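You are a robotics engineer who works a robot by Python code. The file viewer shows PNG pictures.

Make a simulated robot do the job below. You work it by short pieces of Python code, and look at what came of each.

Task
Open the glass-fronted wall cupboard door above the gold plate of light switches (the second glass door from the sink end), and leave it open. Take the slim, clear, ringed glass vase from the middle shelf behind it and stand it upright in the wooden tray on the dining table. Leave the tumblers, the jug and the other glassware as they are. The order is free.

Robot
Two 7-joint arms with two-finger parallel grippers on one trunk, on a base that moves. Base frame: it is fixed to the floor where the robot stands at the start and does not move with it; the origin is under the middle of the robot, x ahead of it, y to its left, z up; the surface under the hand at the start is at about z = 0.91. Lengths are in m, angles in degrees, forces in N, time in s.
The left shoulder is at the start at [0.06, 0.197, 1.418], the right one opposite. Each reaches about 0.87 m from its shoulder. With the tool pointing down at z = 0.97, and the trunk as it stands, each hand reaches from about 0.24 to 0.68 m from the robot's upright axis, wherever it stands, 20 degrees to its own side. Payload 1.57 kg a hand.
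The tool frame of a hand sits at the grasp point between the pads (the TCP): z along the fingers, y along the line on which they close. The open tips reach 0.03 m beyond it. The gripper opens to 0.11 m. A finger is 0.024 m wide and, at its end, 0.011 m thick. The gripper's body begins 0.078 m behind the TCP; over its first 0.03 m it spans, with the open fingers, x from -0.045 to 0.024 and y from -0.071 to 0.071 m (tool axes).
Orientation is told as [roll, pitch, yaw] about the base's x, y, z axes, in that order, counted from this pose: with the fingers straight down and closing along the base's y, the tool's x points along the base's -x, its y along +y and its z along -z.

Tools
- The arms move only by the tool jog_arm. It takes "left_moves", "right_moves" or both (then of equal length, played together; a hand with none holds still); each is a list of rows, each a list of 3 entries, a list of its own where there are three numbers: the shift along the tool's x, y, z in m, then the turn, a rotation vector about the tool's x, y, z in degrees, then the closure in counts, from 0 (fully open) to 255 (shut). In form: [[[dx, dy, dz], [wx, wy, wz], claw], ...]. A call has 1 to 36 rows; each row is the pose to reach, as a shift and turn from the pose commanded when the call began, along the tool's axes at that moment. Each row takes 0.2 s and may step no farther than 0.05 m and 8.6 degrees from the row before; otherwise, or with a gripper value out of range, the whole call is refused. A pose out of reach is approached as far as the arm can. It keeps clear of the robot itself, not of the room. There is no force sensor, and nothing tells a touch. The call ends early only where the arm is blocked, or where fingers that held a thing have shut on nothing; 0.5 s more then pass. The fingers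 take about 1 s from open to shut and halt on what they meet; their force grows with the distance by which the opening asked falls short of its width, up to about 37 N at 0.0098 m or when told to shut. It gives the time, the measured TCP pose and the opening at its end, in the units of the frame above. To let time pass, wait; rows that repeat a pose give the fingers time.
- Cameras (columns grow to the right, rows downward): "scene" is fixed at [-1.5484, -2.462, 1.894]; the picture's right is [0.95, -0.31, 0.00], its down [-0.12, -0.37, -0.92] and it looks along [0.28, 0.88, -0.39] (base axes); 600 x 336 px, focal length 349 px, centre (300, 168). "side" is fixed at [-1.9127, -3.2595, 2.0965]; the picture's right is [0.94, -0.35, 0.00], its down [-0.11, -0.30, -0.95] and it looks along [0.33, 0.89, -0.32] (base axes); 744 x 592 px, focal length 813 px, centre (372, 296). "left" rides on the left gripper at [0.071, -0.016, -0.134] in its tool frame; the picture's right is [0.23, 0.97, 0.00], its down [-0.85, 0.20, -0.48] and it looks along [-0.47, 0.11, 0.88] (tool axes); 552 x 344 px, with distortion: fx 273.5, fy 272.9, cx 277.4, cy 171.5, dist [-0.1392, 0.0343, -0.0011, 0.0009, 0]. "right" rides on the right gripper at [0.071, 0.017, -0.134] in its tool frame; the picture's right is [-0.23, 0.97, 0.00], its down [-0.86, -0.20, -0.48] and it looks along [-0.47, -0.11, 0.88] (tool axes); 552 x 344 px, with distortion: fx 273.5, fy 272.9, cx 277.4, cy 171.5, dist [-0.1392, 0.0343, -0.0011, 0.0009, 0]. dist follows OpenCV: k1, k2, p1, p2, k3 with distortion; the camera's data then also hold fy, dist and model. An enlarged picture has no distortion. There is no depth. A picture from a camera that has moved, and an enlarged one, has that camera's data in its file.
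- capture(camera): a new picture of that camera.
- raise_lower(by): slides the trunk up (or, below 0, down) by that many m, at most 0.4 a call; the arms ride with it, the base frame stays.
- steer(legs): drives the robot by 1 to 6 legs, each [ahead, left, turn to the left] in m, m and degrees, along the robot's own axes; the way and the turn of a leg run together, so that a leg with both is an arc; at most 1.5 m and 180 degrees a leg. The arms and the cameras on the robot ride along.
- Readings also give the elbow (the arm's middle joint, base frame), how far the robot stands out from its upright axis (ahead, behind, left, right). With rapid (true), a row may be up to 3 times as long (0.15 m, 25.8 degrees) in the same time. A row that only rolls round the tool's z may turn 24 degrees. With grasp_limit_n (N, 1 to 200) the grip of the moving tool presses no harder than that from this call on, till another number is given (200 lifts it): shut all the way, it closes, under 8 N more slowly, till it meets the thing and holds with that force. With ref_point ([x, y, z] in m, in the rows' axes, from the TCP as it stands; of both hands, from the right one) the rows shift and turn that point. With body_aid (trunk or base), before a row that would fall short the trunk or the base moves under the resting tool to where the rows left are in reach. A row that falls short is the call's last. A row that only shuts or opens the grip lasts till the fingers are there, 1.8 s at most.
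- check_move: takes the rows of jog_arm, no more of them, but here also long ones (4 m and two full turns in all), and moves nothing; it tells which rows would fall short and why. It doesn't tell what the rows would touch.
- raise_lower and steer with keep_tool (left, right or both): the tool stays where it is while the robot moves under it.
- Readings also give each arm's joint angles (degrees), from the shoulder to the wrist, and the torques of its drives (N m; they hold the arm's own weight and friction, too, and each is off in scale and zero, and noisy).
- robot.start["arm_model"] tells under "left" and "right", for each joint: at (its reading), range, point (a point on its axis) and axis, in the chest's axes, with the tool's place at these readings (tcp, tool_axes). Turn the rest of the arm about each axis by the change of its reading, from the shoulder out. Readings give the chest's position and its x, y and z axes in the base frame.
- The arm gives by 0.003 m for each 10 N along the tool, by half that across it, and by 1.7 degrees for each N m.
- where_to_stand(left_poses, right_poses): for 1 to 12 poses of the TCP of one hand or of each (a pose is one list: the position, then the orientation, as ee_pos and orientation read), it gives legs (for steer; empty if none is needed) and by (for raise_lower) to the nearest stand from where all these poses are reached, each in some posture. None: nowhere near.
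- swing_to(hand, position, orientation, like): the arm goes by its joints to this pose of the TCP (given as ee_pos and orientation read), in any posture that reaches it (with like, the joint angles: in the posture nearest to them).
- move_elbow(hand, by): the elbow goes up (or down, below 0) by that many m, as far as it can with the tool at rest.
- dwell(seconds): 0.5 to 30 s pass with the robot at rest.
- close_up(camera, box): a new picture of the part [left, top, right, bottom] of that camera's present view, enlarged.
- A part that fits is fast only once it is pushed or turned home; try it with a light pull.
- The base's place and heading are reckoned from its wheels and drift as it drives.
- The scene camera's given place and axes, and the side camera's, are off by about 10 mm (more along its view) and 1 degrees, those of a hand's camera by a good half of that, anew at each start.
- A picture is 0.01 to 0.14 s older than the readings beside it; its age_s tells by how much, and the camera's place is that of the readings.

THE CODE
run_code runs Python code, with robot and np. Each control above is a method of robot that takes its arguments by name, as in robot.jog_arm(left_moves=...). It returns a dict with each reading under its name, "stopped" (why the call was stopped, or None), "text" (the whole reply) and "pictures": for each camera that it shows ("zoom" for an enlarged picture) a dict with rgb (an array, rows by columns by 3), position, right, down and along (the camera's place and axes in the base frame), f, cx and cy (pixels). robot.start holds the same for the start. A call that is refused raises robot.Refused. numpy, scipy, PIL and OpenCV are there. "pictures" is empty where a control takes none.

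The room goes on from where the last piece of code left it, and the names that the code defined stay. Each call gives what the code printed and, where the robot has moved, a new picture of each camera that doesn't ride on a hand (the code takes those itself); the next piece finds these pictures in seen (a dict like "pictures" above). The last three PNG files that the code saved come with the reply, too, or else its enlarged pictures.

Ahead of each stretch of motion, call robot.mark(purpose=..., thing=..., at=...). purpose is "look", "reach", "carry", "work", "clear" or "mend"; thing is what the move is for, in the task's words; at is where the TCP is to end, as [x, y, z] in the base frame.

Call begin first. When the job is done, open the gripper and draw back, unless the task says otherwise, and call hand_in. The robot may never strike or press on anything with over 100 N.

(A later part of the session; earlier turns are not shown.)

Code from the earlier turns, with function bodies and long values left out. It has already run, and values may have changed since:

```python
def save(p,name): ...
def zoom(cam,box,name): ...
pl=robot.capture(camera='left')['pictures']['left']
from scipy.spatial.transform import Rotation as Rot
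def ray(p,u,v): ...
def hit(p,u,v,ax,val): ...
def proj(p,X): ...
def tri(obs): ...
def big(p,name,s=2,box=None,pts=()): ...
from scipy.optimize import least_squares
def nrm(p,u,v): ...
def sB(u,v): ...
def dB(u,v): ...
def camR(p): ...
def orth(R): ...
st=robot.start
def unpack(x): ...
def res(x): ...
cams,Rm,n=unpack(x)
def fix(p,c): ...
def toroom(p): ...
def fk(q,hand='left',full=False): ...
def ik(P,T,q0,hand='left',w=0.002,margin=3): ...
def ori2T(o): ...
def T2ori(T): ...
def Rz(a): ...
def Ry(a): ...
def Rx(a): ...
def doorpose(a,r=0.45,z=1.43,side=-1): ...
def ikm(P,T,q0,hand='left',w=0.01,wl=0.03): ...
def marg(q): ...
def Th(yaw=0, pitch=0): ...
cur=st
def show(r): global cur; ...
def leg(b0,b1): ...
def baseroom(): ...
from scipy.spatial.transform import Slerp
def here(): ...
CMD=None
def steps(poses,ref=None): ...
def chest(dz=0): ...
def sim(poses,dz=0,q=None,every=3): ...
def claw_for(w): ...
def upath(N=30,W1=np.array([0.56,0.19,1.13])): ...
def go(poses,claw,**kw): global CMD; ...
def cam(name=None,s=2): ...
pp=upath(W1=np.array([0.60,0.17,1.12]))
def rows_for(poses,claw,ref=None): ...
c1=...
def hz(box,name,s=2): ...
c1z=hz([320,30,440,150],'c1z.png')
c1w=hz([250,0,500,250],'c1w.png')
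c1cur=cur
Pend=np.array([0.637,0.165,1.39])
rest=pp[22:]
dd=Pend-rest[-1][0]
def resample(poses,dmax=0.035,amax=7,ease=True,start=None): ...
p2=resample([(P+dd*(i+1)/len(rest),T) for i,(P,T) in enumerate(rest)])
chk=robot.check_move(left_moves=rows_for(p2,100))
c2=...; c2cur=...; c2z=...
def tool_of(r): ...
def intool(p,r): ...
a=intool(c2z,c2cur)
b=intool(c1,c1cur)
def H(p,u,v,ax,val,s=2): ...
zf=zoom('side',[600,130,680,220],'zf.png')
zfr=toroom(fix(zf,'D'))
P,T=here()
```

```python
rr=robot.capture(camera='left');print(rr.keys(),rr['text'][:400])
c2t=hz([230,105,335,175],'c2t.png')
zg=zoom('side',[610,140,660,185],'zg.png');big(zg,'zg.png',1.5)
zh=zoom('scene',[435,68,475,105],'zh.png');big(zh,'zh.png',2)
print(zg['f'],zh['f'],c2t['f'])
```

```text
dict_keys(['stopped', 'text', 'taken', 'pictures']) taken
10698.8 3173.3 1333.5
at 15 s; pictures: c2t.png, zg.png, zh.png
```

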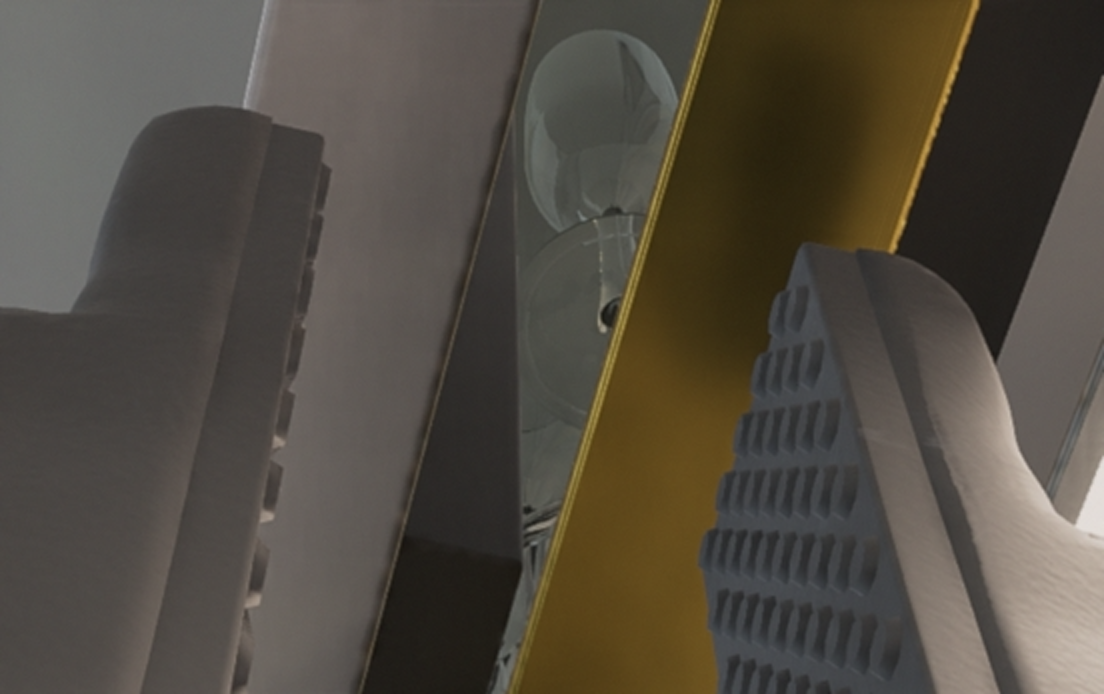

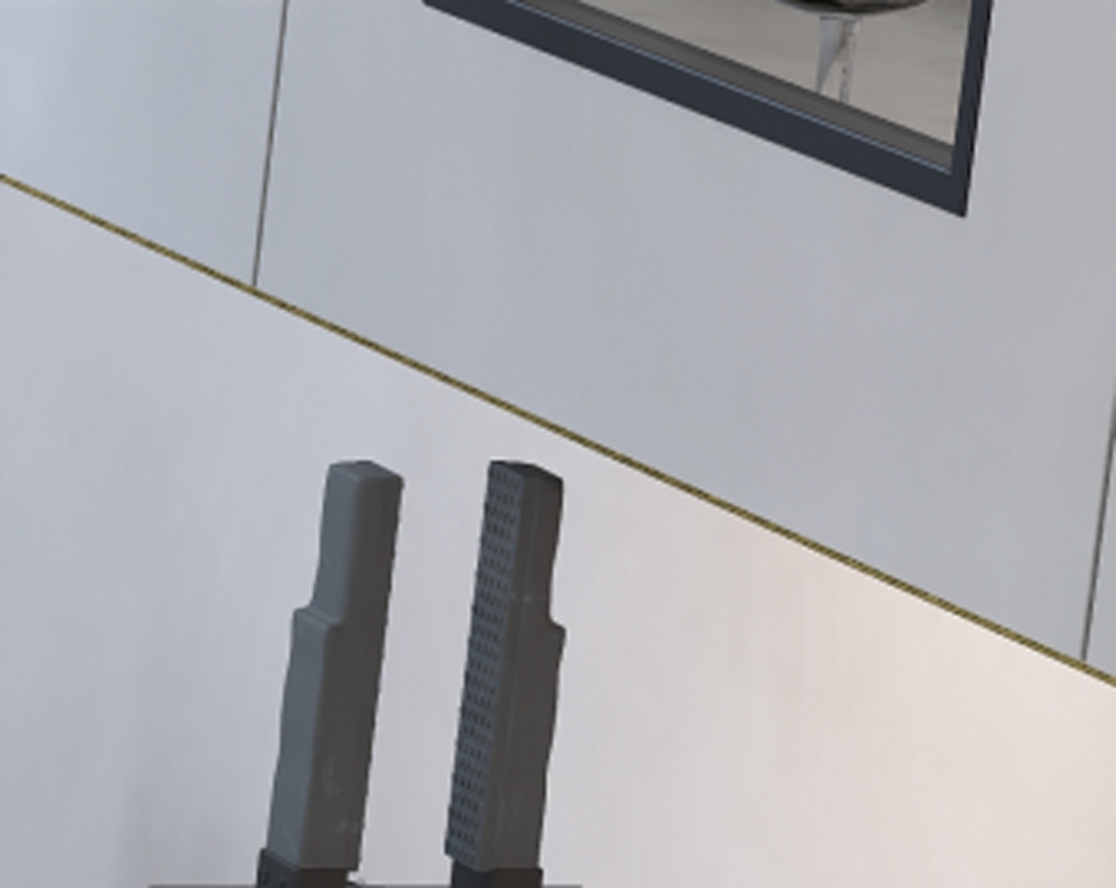

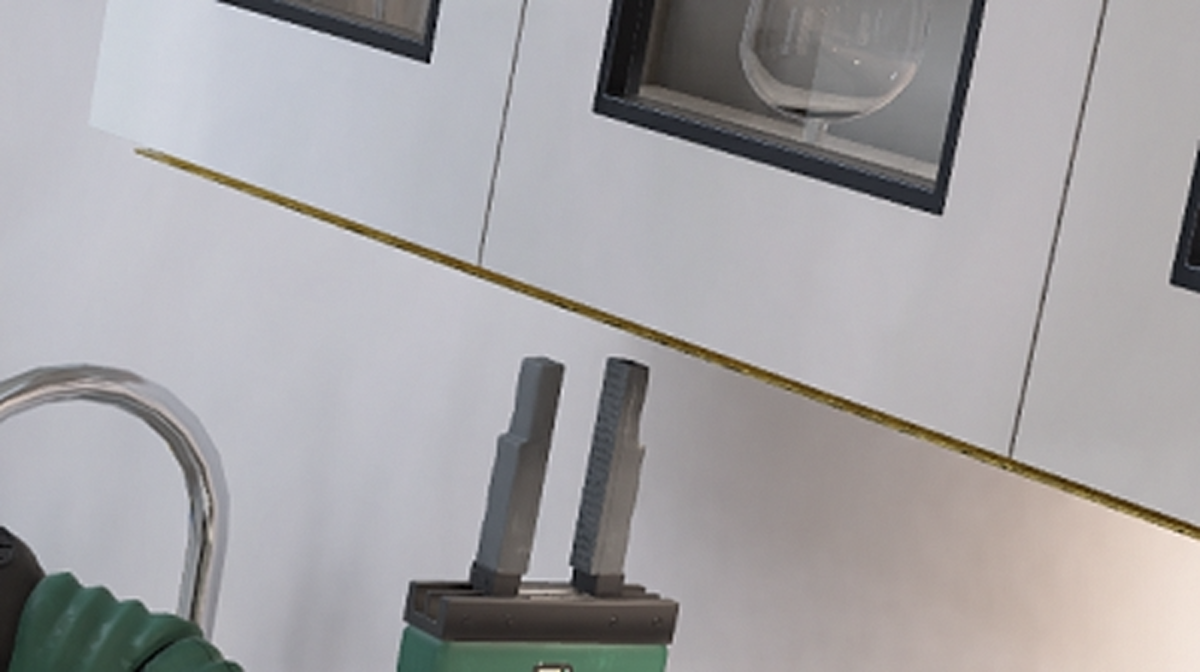

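```python
def nh(p,u,v,s=2):
    o,d=ray(p,(u+.5)/s-.5,(v+.5)/s-.5);R=orth(camR(p));d=R.T@d;return d[:2]/d[2]
camT=orth((camR(intool(c1,c1cur))+camR(intool(c2,c2cur))+camR(intool(toroom(pl),st)))/3);camP=np.array([0.071,-0.016,-0.134])
print(camT.T)
def pose_from_cam(p):
    T=orth(camR(p))@camT.T;return p['position']-T@camP,T
for p in (c2,c2z,c2t): print(pose_from_cam(p)[0],T2ori(pose_from_cam(p)[1]))
print(tool_of(c2cur)[0]);print(pose_from_cam(c1)[0],tool_of(c1cur)[0])
def avgpose(p,r):
    a=pose_from_cam(p);b=tool_of(r);return (a[0]+b[0])/2,orth(a[1]+b[1])
TP={1:avgpose(c1,c1cur),2:avgpose(c2,c2cur)}
w2=0.0285
nm=['psi','U0','z0','t','a','b','c','g23','wd','fx','fz','fy','s1','s2','sz','wz','wv']
ini=[.02,.628,1.447,.019,.03,.014,.049,-.26,.5,.011,.03,.0008,.025,.045,-.083,.085,.092]
def camworld(k,x):
    P,T=TP[k];return P+T@(camP+camT@x[3:6]),T@camT@Rot.from_rotvec(x[:3]).as_matrix()
zgr=toroom(fix(zg,'D'));zhr=toroom(fix(zh,'S'))
def res2(x,verbose=False):
    g=dict(zip(nm,x[10:]));r=[]
    Rc=camT@Rot.from_rotvec(x[:3]).as_matrix();Pc=camP+camT@x[3:6]
    def pj(o,R,X): d=R.T@(np.array(X)-o);return d[:2]/d[2]
    def W(u,v,z): return np.array([g['U0'],g['g23'],g['z0']])+Rz(np.degrees(g['psi']))@[u,v,z]
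    def ln(o,R,ob,u,z):
        A=pj(o,R,W(u,0.3,z)) if False else None
        a_=R.T@(W(u,0,z)-o);b_=R.T@(W(u,.5,z)-o);n_=np.cross(a_,b_);return n_@np.r_[ob,1]/np.hypot(*n_[:2])
    fx,fy,fz=g['fx'],g['fy'],g['fz']
    for ob,X,s in [(nh(c2t,324,136),[fx,-w2/2-fy,fz],.0012),(nh(c2t,805,242),[fx,w2/2+fy,fz],.0012),(nh(c2t,700,545),[-fx+.001,w2/2,fz-.001],.004),
                 (nh(c1,382,208),[fx,-.055-fy,fz],.003),(nh(c1,742,288),[fx,.055+fy,fz],.003),(nh(c1,716,345),[-fx,.055+fy,fz],.005),(nh(c1,380,272),[-fx,-.055-fy,fz],.005),
                 (nh(c1,174,440),[.024,-g['s2'],g['sz']],.005),(nh(c1,375,481),[.024,-g['s1'],g['sz']],.005),(nh(c1,831,550),[.024,g['s1'],g['sz']],.005),(nh(c1,972,565),[.024,g['s2'],g['sz']],.005)]:
        r+=list((pj(Pc,Rc,X)-ob)/s)
    o,R=camworld(1,x)
    for ob,X in [(nh(c1z,424,314),W(0,0,0)),(nh(c1z,501,323),W(g['t'],0,0)),(nh(c1z,575,292),W(g['a'],0,-g['b'])),(nh(c1z,652,302),W(g['c'],0,-g['b'])),
                 (nh(c1w,450,483),W(0,g['wv'],g['wz'])),(nh(c1w,440,213),W(0,-g['wv'],g['wz'])),(nh(c1w,288,551),W(0,0,g['wd']*.712/.506))]:
        r+=list((pj(o,R,X)-ob)/.002)
    for uv,u,z in [((405,2),0,0),((447,680),0,0),((476,2),g['t'],0),((530,660),g['t'],0),((545,2),g['a'],-g['b']),((616,690),g['a'],-g['b'])]: r.append(ln(o,R,nh(c1z,*uv),u,z)/.002)
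    o,R=camworld(2,x)
    for uv,u,z in [((480,2),0,0),((432,245),0,0),((611,2),g['t'],0),((560,200),g['t'],0),((690,2),g['a'],-g['b']),((620,240),g['a'],-g['b']),((487,685),g['a'],-g['b']),((816,2),g['c'],-g['b']),((582,690),g['c'],-g['b'])]: r.append(ln(o,R,nh(c2z,*uv),u,z)/.002)
    r+=list((pj(o,R,W(g['t'],g['wd'],0))-nh(c2z,436,661))/.002)
    P,T=TP[2]
    for p,s,off,ft,pts,lips in [(zgr,1.5,x[6:8],[(403,477),(525,472)],[((255,286),(0,g['wd'],0)),((1084,662),(0,0,0)),((966,218),(0,g['wv'],g['wz']))],[(255,295),(1084,671)]),
                               (zhr,2,x[8:10],[(564,364),(627,364)],[((480,266),(0,g['wd'],0)),((1012,457),(0,0,0)),((942,215),(0,g['wv'],g['wz']))],[(480,277),(1012,470)])]:
        o,R=p['position'],orth(camR(p))
        for uv,sg in zip(ft,(-1,1)): r+=list((pj(o,R,P+T@[fx,sg*(w2/2+fy),fz])+off-nh(p,*uv,s))/.0004)
        for uv,X in pts: r+=list((pj(o,R,W(*X))+off-nh(p,*uv,s))/.0007)
        for uv,(uv0,X) in zip(lips,pts): r.append((ln(o,R,nh(p,*uv,s)-off,g['a'],-g['b'])-ln(o,R,nh(p,*uv0,s)-off,0,0))/.0002)
    r+=list(x[:3]/.01)+list(x[3:6]/[.006,.006,.012])+[(fx-.0115)/.001,(fz-.03)/.0007,(fy-.0008)/.0004]
    return np.array(r)
s2=least_squares(res2,np.r_[np.zeros(10),ini]);hx=s2.x;sd=np.sqrt(np.diag(np.linalg.inv(s2.jac.T@s2.jac)))
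print(s2.cost,len(s2.fun),np.degrees(hx[:3]),hx[3:6],hx[6:10]);print({k:(round(float(v),4),round(float(e),4)) for k,v,e in zip(nm,hx[10:],sd[10:])});print(s2.fun.round(1))
```

```text
[[ 0.2264  0.974  -0.0004]
 [-0.8553  0.1986 -0.4785]
 [-0.466   0.1087  0.8781]]
[0.6385 0.1678 1.3905] [179.9987  -0.0763  90.0127]
[0.6385 0.1678 1.3905] [179.9987  -0.0763  90.0127]
[0.6385 0.1678 1.3905] [179.9987  -0.0763  90.0127]
[0.64   0.166  1.3897]
[ 0.5119 -0.0946  1.337 ] [ 0.5121 -0.0961  1.3376]
14.89881808308277 86 [-0.8919 -0.0911 -0.2385] [-0.0016  0.0023  0.0103] [ 0.0004  0.0006 -0.0001  0.001 ]
{'psi': (0.0123, 0.0015), 'U0': (0.6236, 0.0006), 'z0': (1.4494, 0.001), 't': (0.0185, 0.0003), 'a': (0.028, 0.0003), 'b': (0.0135, 0.0003), 'c': (0.0453, 0.0004), 'g23': (-0.2481, 0.001), 'wd': (0.4977, 0.0014), 'fx': (0.0109, 0.0002), 'fz': (0.0299, 0.0007), 'fy': (0.0009, 0.0002), 's1': (0.0245, 0.0004), 's2': (0.0447, 0.0006), 'sz': (-0.0877, 0.0011), 'wz': (0.084, 0.0009), 'wv': (0.0887, 0.0007)}
[-0.3 -0.5 -0.3  0.5  0.1 -0.3  0.7 -0.3 -0.8 -0.  -0.1  0.6 -1.2  1.
  0.6 -1.3  0.3 -0.6  0.1  0.7  0.3  1.3 -0.3 -0.4  0.5  0.7  0.5 -0.
 -0.2  0.6 -1.1 -0.1  0.8 -0.5  0.  -0.5 -0.8  0.1 -0.5  0.4  0.2  0.8
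  0.8 -0.2 -0.6 -0.7 -1.1 -0.6  1.2  0.1 -0.   1.3  0.3 -0.2 -0.4 -0.5
  0.4 -0.3  0.5  0.7 -0.1  0.7 -0.3 -0.1  0.3 -0.  -0.3  0.1  0.  -1.
  0.5  0.2  0.   0.7 -0.  -0.2 -0.2 -1.6 -0.2 -0.4 -0.3  0.4  0.9 -0.6
 -0.1  0.2]
at 15 s; pictures: none, as the robot has not moved
```

```python
g=dict(zip(nm,hx[10:]));CMD=TP[2]
def hook(a,phi,d,w,c=0.001,r=0.414):
    Rw=Rz(np.degrees(g['psi'])+a);Hh=np.array([g['U0'],g['g23']+.0015,g['z0']])
    E=Hh+Rw@[g['t'],r,0];T=Rw@Ry(phi)@np.array([[0,-1.,0],[1,0,0],[0,0,1]]).T
    return E+T@[0,c-w/2,d-.03],T
def blend(A,Bp,N=20,pw=(1,1,1),rp=1):
    sl=Slerp([0,1],Rot.from_matrix([A[1],Bp[1]]))
    return [(A[0]+(Bp[0]-A[0])*s**np.array(pw),sl(s**rp).as_matrix()) for s in np.linspace(0,1,N+1)[1:]]
tgt=hook(0,40,-.008,.048)
robot.mark(purpose='reach',thing='glass-fronted wall cupboard door',at=(Rm@hook(0,40,.014,.048)[0]).tolist())
p3=resample(blend(CMD,tgt,pw=(1,1,2)),dmax=.012,amax=7);print(len(p3),steps(p3))
go(p3,np.interp(np.arange(len(p3)),[0,3],[claw_for(.035),claw_for(.048)]));print(tgt[0])
c3=cam('c3.png');c3cur=cur;c3z=hz([230,60,390,220],'c3z.png')
zi=zoom('scene',[435,68,475,105],'zi.png');big(zi,'zi.png',2)
```

```text
8 (np.float64(0.010715163636224531), np.float64(6.251490687641107))
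stopped None clock 17.8
L room [0.5933 0.1674 1.4379] w 0.0476 q [110.0, 73.2, 93.9, 133.0, -35.2, -92.9, 9.8]
axes [[0.011, -1.0, -0.002], [0.765, 0.009, -0.644], [0.644, 0.006, 0.765]]
tq [1.08, -10.44, 8.09, -0.97, -0.73, -0.03, -0.08] elbow [0.3708 0.4699 1.2898]
base room [-0.058   0.2272] -60.98374315144893 chest z 1.1972 R [-0.1249 -0.2171  0.779 ]
[0.595  0.167  1.4351]
at 18 s; pictures: scene, side, c3.png, c3z.png, zi.png
```

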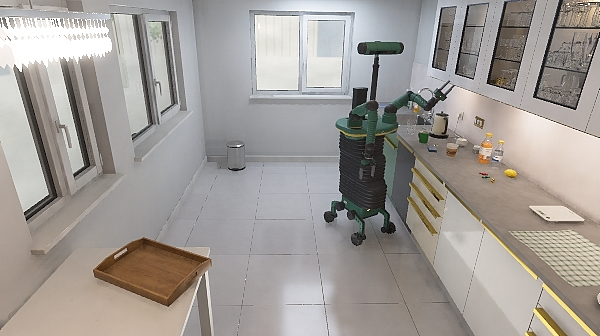

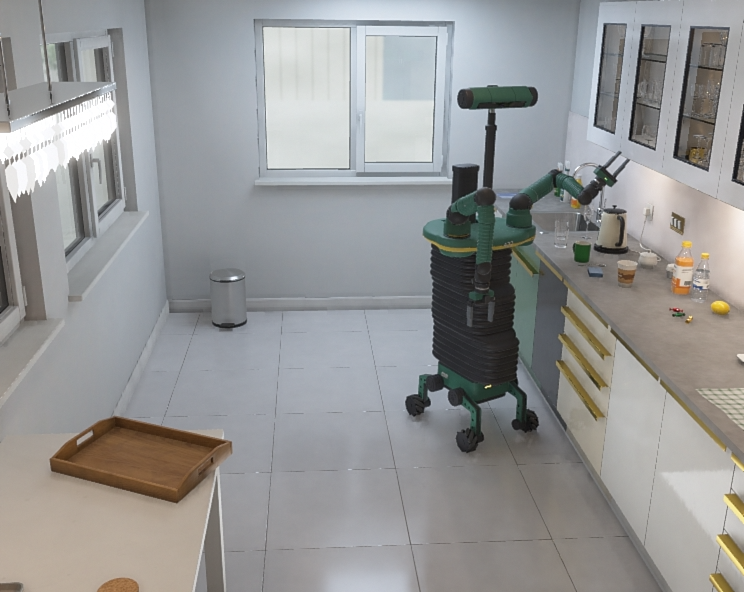

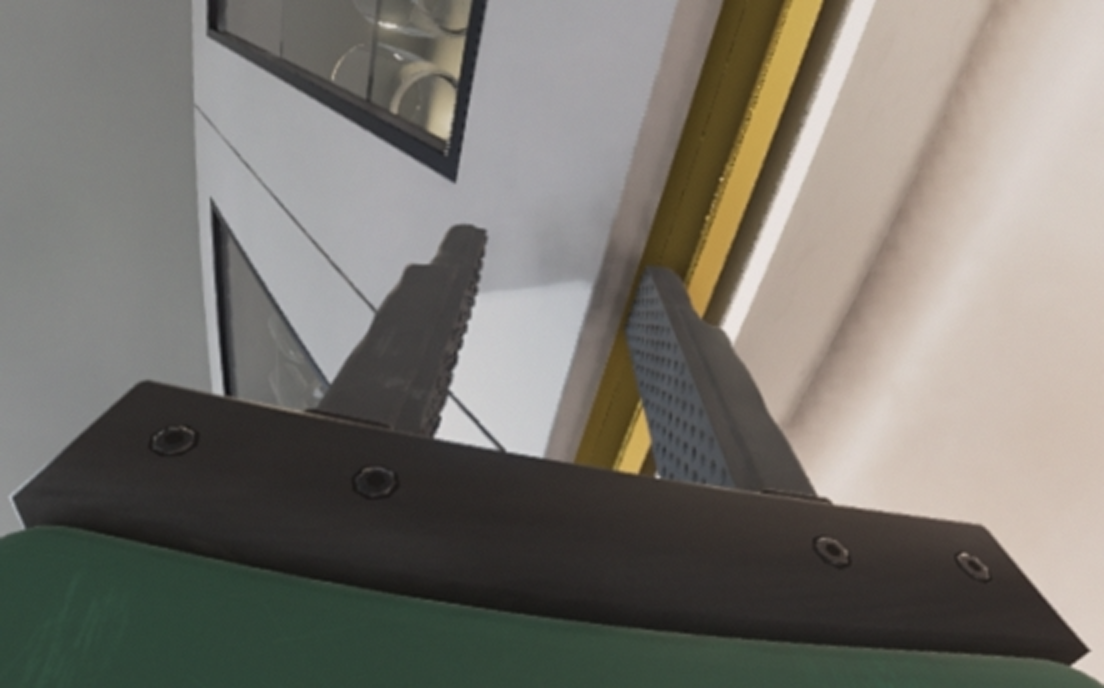

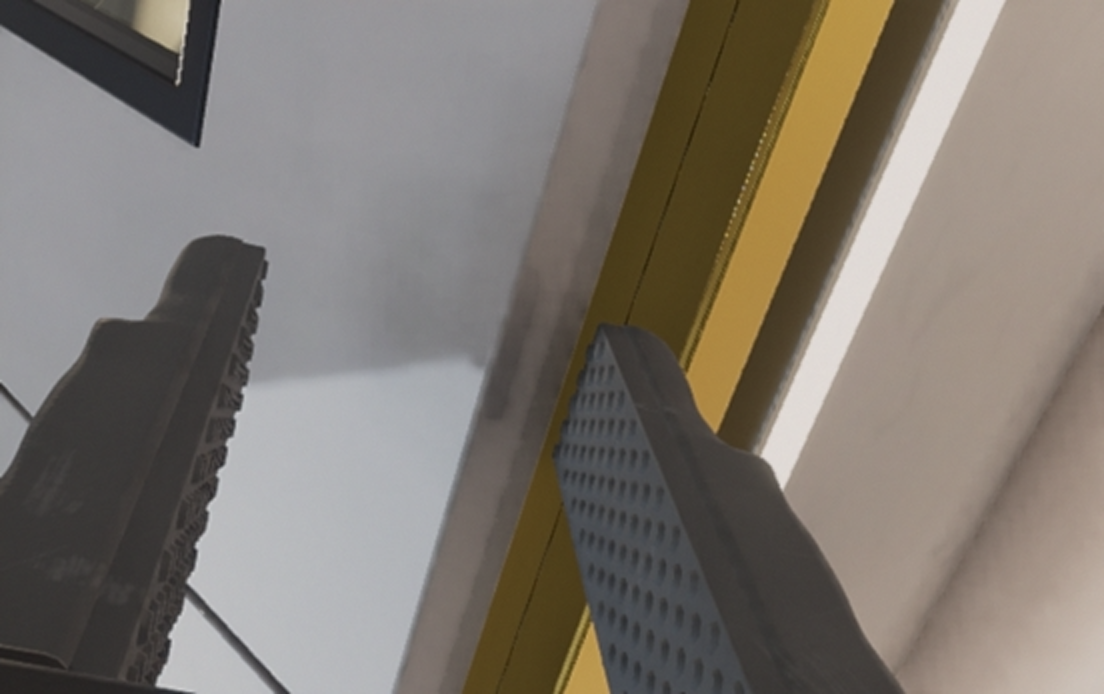

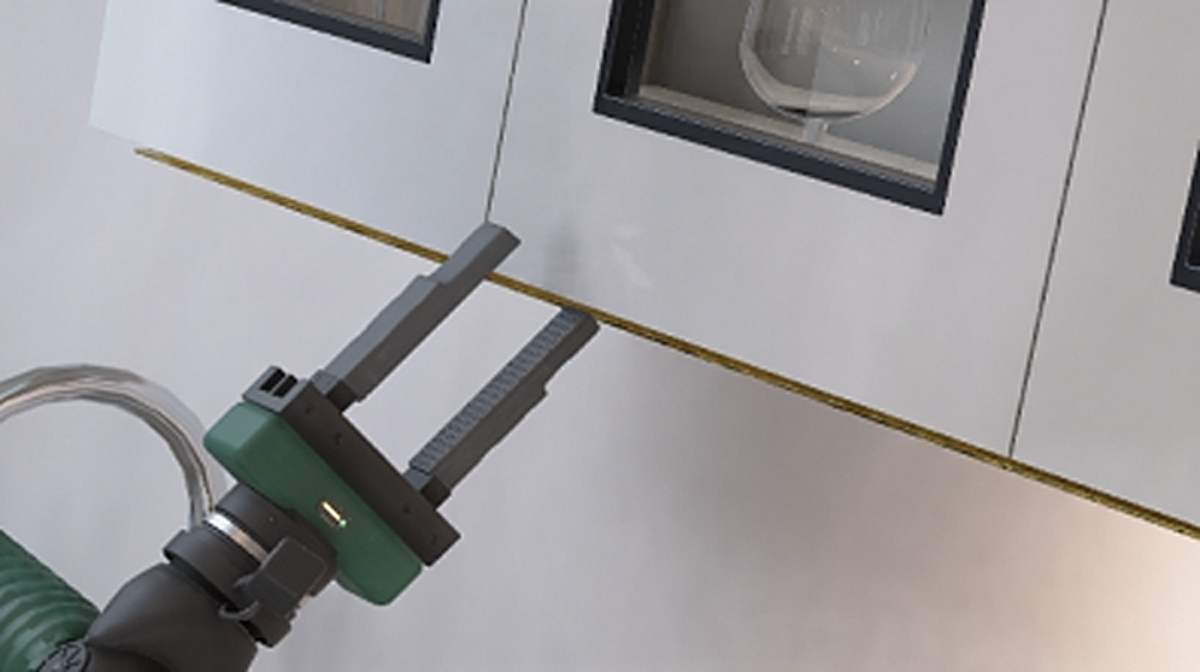

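```python
def cal(p,pose=None):
    P,T=pose or pose_from_cam(p);q=dict(p)
    q['position']=P+T@(camP+camT@hx[3:6]);R=T@camT@Rot.from_rotvec(hx[:3]).as_matrix();q['right'],q['down'],q['along']=R.T;return q
I3=(np.zeros(3),np.eye(3))
a=cal(c3z,I3)
print('tips',H(a,265,248,2,.03),H(a,601,324,2,.03),H(a,553,455,2,.029),H(a,672,345,0,.010))
print('door back',[H(a,*uv,2,.038) for uv in [(688,2),(587,320),(466,690)]])
print('door front',[H(a,*uv,2,.0261) for uv in [(598,2),(487,370),(399,690)]])
print('lip top',[H(a,*uv,2,.0357) for uv in [(814,2),(680,355),(555,690)]])
print('lip bot',[H(a,*uv,2,.0338) for uv in [(832,2),(690,370),(570,690)]])
print(pose_from_cam(c3z)[0])
zj=zoom('side',[612,145,642,170],'zj.png')
c3t=hz([295,110,365,170],'c3t.png')
```

```text
tips [ 0.0107 -0.0248  0.03  ] [0.0108 0.0249 0.03  ] [-0.0111  0.0241  0.029 ] [0.01   0.0361 0.0301]
door back [array([0.0544, 0.0241, 0.038 ]), array([0.0082, 0.0247, 0.038 ]), array([-0.0663,  0.025 ,  0.038 ])]
door front [array([0.0525, 0.0103, 0.0261]), array([0.0015, 0.0099, 0.0261]), array([-0.0595,  0.0109,  0.0261])]
lip top [array([0.0583, 0.0397, 0.0357]), array([0.0068, 0.0397, 0.0357]), array([-0.0607,  0.0402,  0.0357])]
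lip bot [array([0.0589, 0.0413, 0.0338]), array([0.0055, 0.0414, 0.0338]), array([-0.0586,  0.0421,  0.0338])]
[0.5916 0.168  1.4379]
at 18 s; pictures: zj.png, c3t.png
```

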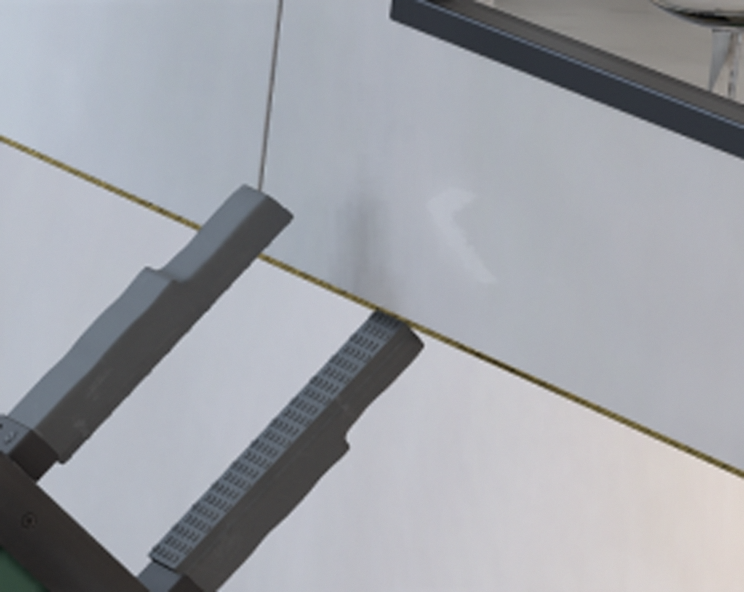

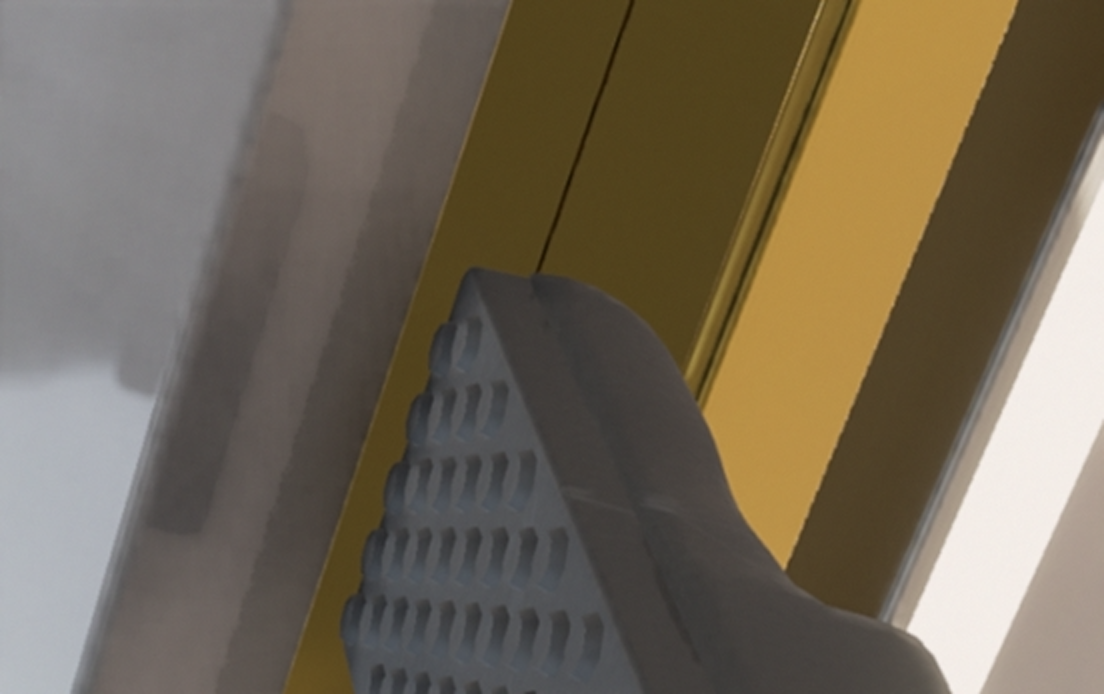

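```python
CMD=hook(0,40,-.008,.0476,c=-.0008)
p4=[hook(0,40,d,.0476,c=c) for d,c in [(-.0075,.001),(-.006,.0015),(-.002,.0015),(.004,.0015),(.010,.0014),(.015,.0012)]]
go(p4,claw_for(.048));print(p4[-1][0])
c4z=hz([230,60,390,220],'c4z.png')
zi=zoom('scene',[435,68,475,105],'zi.png');big(zi,'zi.png',2)
```

```text
stopped None clock 19.3
L room [0.6094 0.1657 1.4538] w 0.0476 q [109.3, 72.4, 95.6, 129.0, -33.3, -89.7, 11.0]
axes [[0.011, -1.0, 0.0], [0.766, 0.008, -0.643], [0.643, 0.007, 0.766]]
tq [0.43, -10.59, 7.95, -1.45, -0.85, -0.04, -0.02] elbow [0.3671 0.461  1.2953]
base room [-0.0579  0.2271] -60.98374315144893 chest z 1.1972 R [-0.1249 -0.2171  0.779 ]
[0.61   0.1672 1.4524]
at 19 s; pictures: scene, side, c4z.png, zi.png
```

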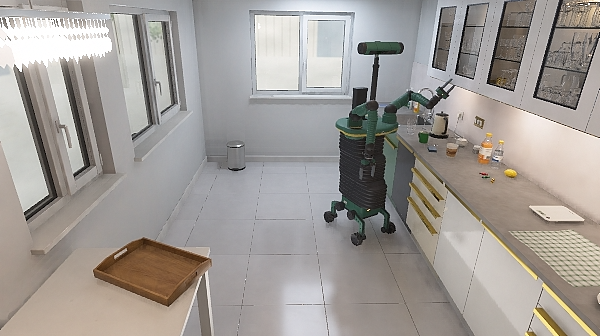

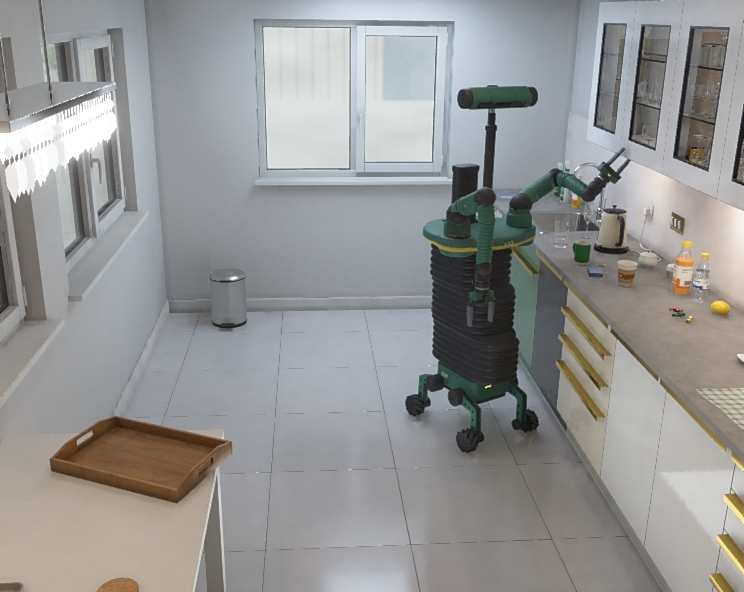

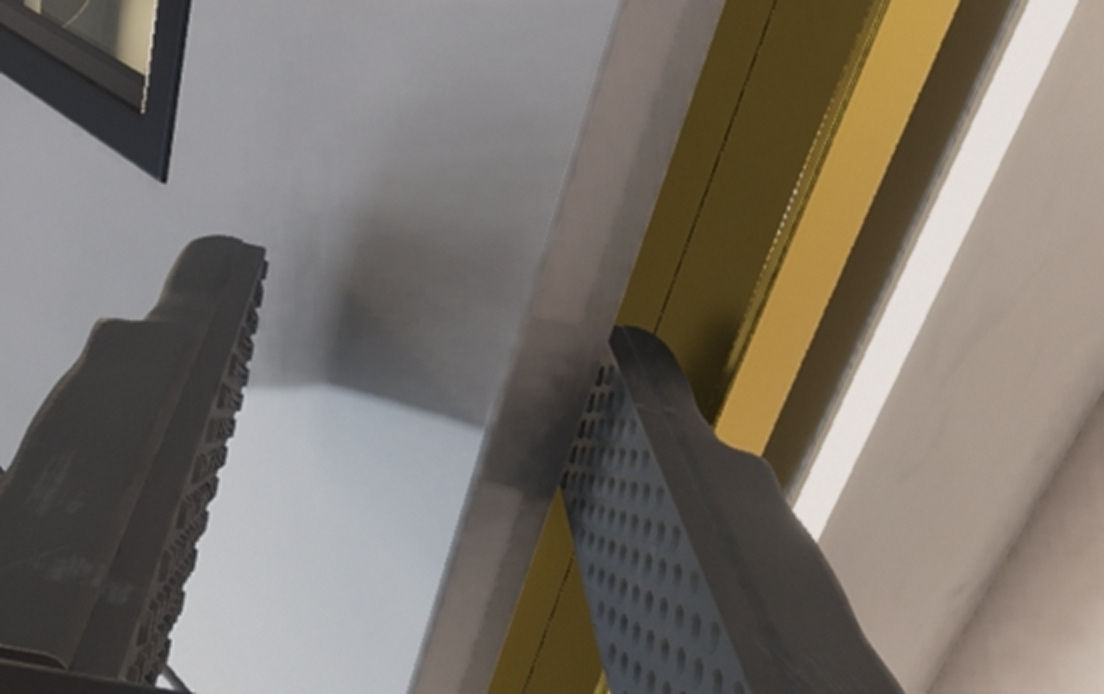

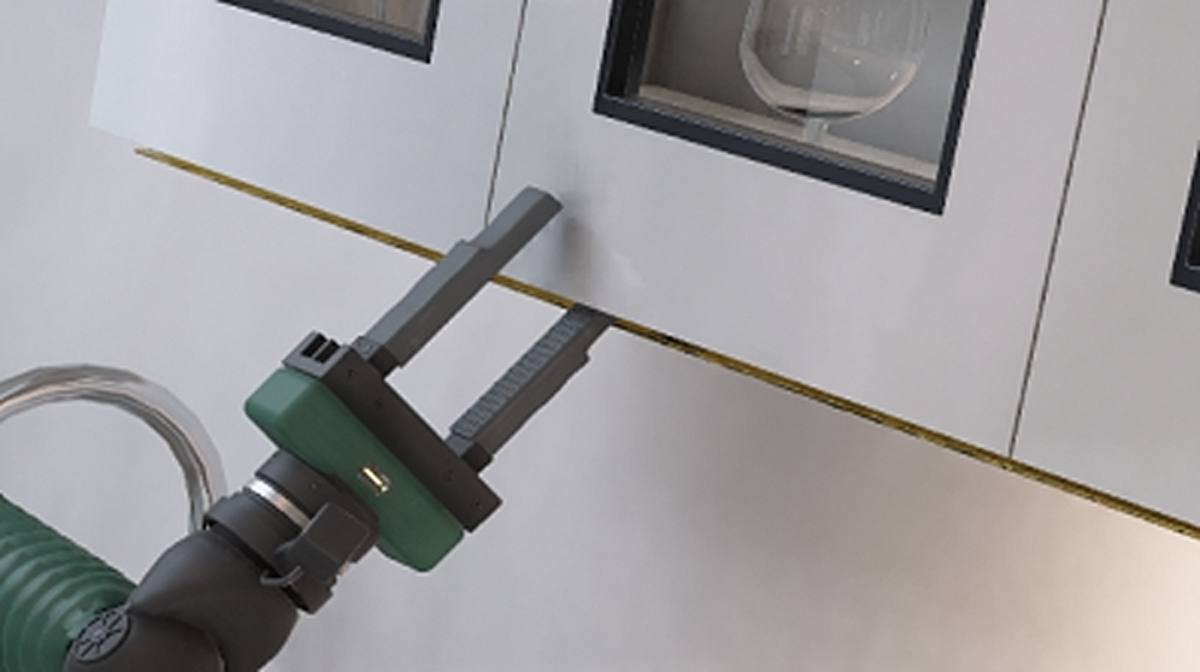

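```python
def arc(a):
    phi=np.interp(a,[0,2,26,100],[40,40,2,2]);d=np.interp(a,[0,2,15],[.015,.015,.022]);w=np.interp(a,[0,14,30],[.0476,.0476,.029])
    return hook(a,phi,d,w,c=.0012),claw_for(w+.0004)
A1=[.4,1.2,2.5,4.3,6.5,9,12,15,18,21,24,27,29,30];A2=list(np.r_[31.5,np.arange(34,83,3.),84.5,86,87])
sim([arc(a)[0] for a in A1+A2],every=3)
chk=robot.check_move(left_moves=rows_for([arc(a)[0] for a in A1+A2],150));print(chk['text'],steps([arc(a)[0] for a in A1+A2]))
if 'would fall short' not in chk['text']:
    robot.mark(purpose='work',thing='glass-fronted wall cupboard door',at=(Rm@arc(87)[0][0]).tolist())
    go([arc(a)[0] for a in A1],[arc(a)[1] for a in A1]);print(arc(30)[0][0]);c5=cam('c5.png');c5cur=cur
    zk=zoom('side',[560,0,700,240],'zk.png')
```

```text
2 [107.  72.  95. 131. -34. -95.   7.] 0.0 tcp [0.59 0.17 1.45] wr [0.44 0.16 1.26] el [0.38 0.46 1.3 ]
5 [ 103.   78.   93.  132.  -50. -100.   -6.] 0.0 tcp [0.55 0.16 1.45] wr [0.43 0.14 1.24] el [0.4  0.45 1.26]
8 [ 99.  85.  91. 131. -73. -98. -21.] 0.0 tcp [0.49 0.14 1.45] wr [0.43 0.12 1.21] el [0.41 0.44 1.22]
11 [ 98.  86.  88. 131. -86. -95. -32.] 0.0 tcp [0.43 0.12 1.44] wr [0.43 0.12 1.2 ] el [0.42 0.43 1.22]
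14 [ 94.  87.  89. 134. -87. -94. -43.] 0.0 tcp [0.41 0.11 1.44] wr [0.4 0.1 1.2] el [0.43 0.41 1.21]
17 [ 84.  87.  89. 137. -88. -94. -65.] 0.0 tcp [0.36 0.07 1.44] wr [0.35 0.06 1.2 ] el [0.45 0.36 1.21]
20 [ 71.  88.  89. 136. -89. -94. -86.] 0.0 tcp [0.31 0.02 1.44] wr [0.31 0.02 1.2 ] el [0.46 0.29 1.21]
23 [  57.   88.   89.  129.  -89.  -94. -102.] 0.0 tcp [ 0.27 -0.03  1.44] wr [ 0.27 -0.03  1.2 ] el [0.45 0.22 1.21]
26 [  45.   88.   89.  119.  -89.  -94. -113.] 0.0 tcp [ 0.24 -0.08  1.44] wr [ 0.24 -0.09  1.2 ] el [0.43 0.15 1.21]
29 [  33.   88.   88.  105.  -89.  -94. -120.] 0.0 tcp [ 0.22 -0.15  1.44] wr [ 0.22 -0.15  1.2 ] el [0.4  0.1  1.21]
32 [  23.   88.   88.   89.  -89.  -93. -122.] 0.0 tcp [ 0.21 -0.21  1.44] wr [ 0.21 -0.22  1.2 ] el [0.37 0.05 1.21]
34 [  20.   88.   88.   83.  -89.  -93. -122.] 0.0 tcp [ 0.21 -0.23  1.44] wr [ 0.21 -0.23  1.2 ] el [0.36 0.04 1.21]
every row is in reach (np.float64(0.021676068323522105), np.float64(5.617592409214862))
stopped None clock 22.5
L room [0.415  0.1112 1.4431] w 0.0297 q [96.4, 83.0, 87.6, 134.4, -85.0, -98.0, -39.3]
axes [[0.509, -0.861, 0.0], [0.86, 0.509, -0.038], [0.033, 0.02, 0.999]]
tq [1.28, -10.57, 7.72, 0.01, 0.03, 0.04, -0.01] elbow [0.419  0.4179 1.2346]
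base room [-0.0579  0.2271] -60.98374315144893 chest z 1.1976 R [-0.125  -0.2172  0.7789]
[0.4164 0.1119 1.4419]
at 22 s; pictures: scene, side, c5.png, zk.png
```

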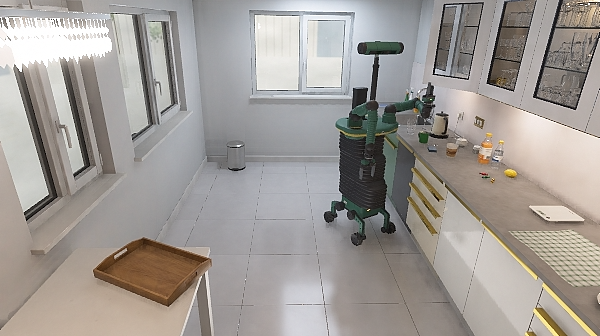

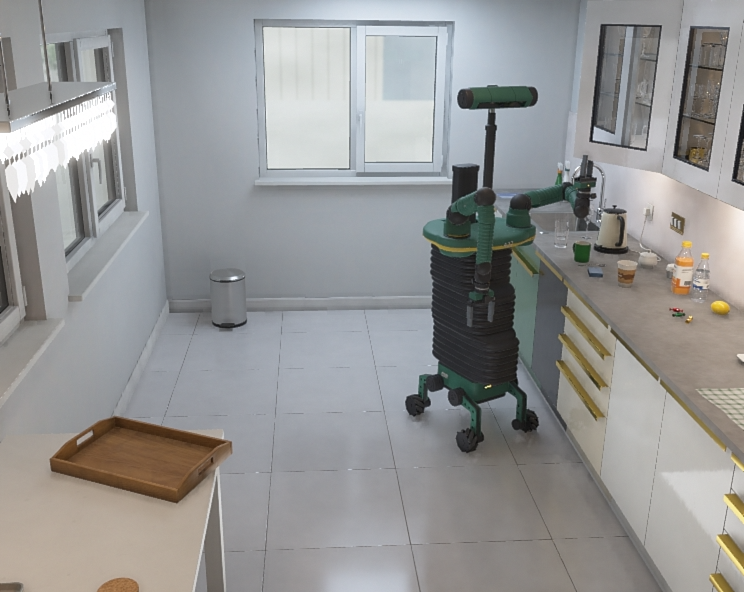

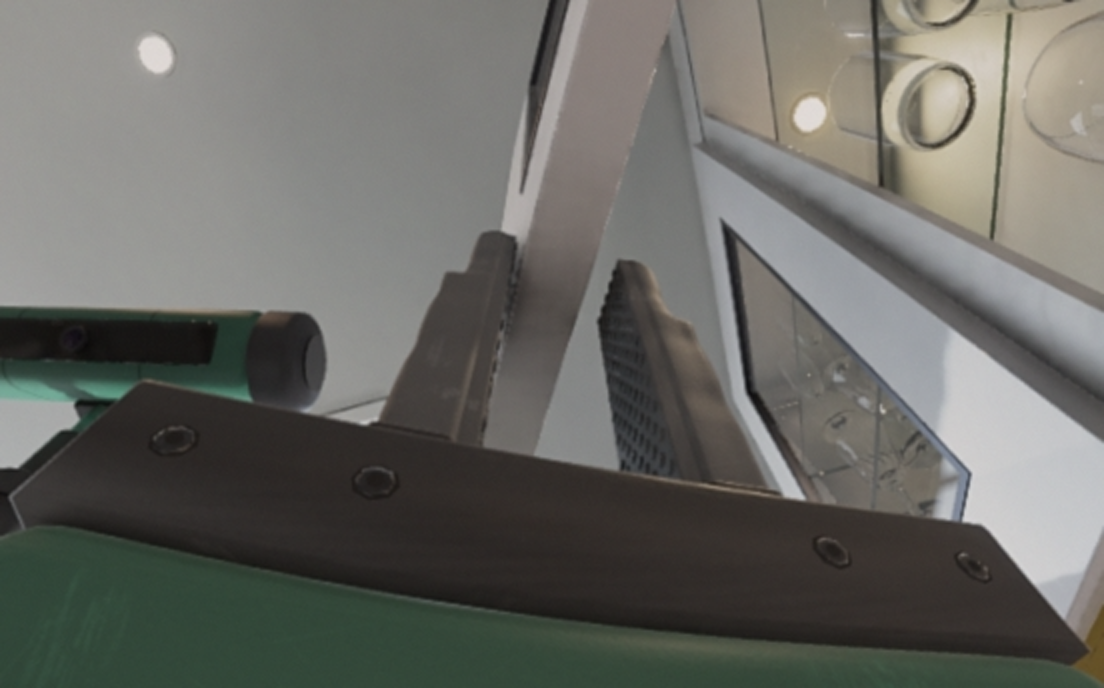

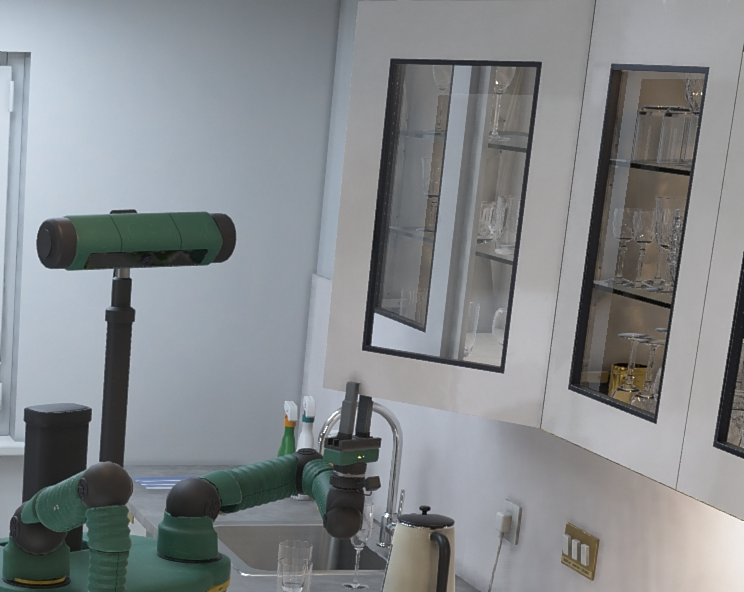

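```python
a=cal(c5,I3);print([H(a,*uv,2,.008) for uv in [(678,2),(602,240),(534,452)]])
go([arc(a)[0] for a in A2],arc(30)[1]);print(arc(87)[0][0]);c6=cam('c6.png');c6cur=cur
a=cal(c6,I3)
zk=zoom('side',[590,40,690,160],'zk.png');zl=zoom('scene',[440,20,500,90],'zl.png');big(zl,'zl.png',2)
```

```text
[array([0.0793, 0.0073, 0.008 ]), array([0.0224, 0.0056, 0.008 ]), array([-0.0504,  0.0035,  0.008 ])]
stopped None clock 27.8
L room [ 0.2077 -0.2244  1.4424] w 0.0296 q [21.0, 86.4, 86.8, 85.7, -87.5, -94.8, -123.2]
axes [[0.999, -0.045, 0.0], [0.045, 0.998, -0.037], [0.002, 0.037, 0.999]]
tq [1.41, -15.71, 8.95, -0.16, 0.19, 0.17, -0.04] elbow [0.3576 0.0429 1.2168]
base room [-0.0579  0.2271] -60.98374315144893 chest z 1.1976 R [-0.127  -0.2181  0.7791]
[ 0.2101 -0.2251  1.4419]
at 28 s; pictures: scene, side, c6.png, zk.png, zl.png
```

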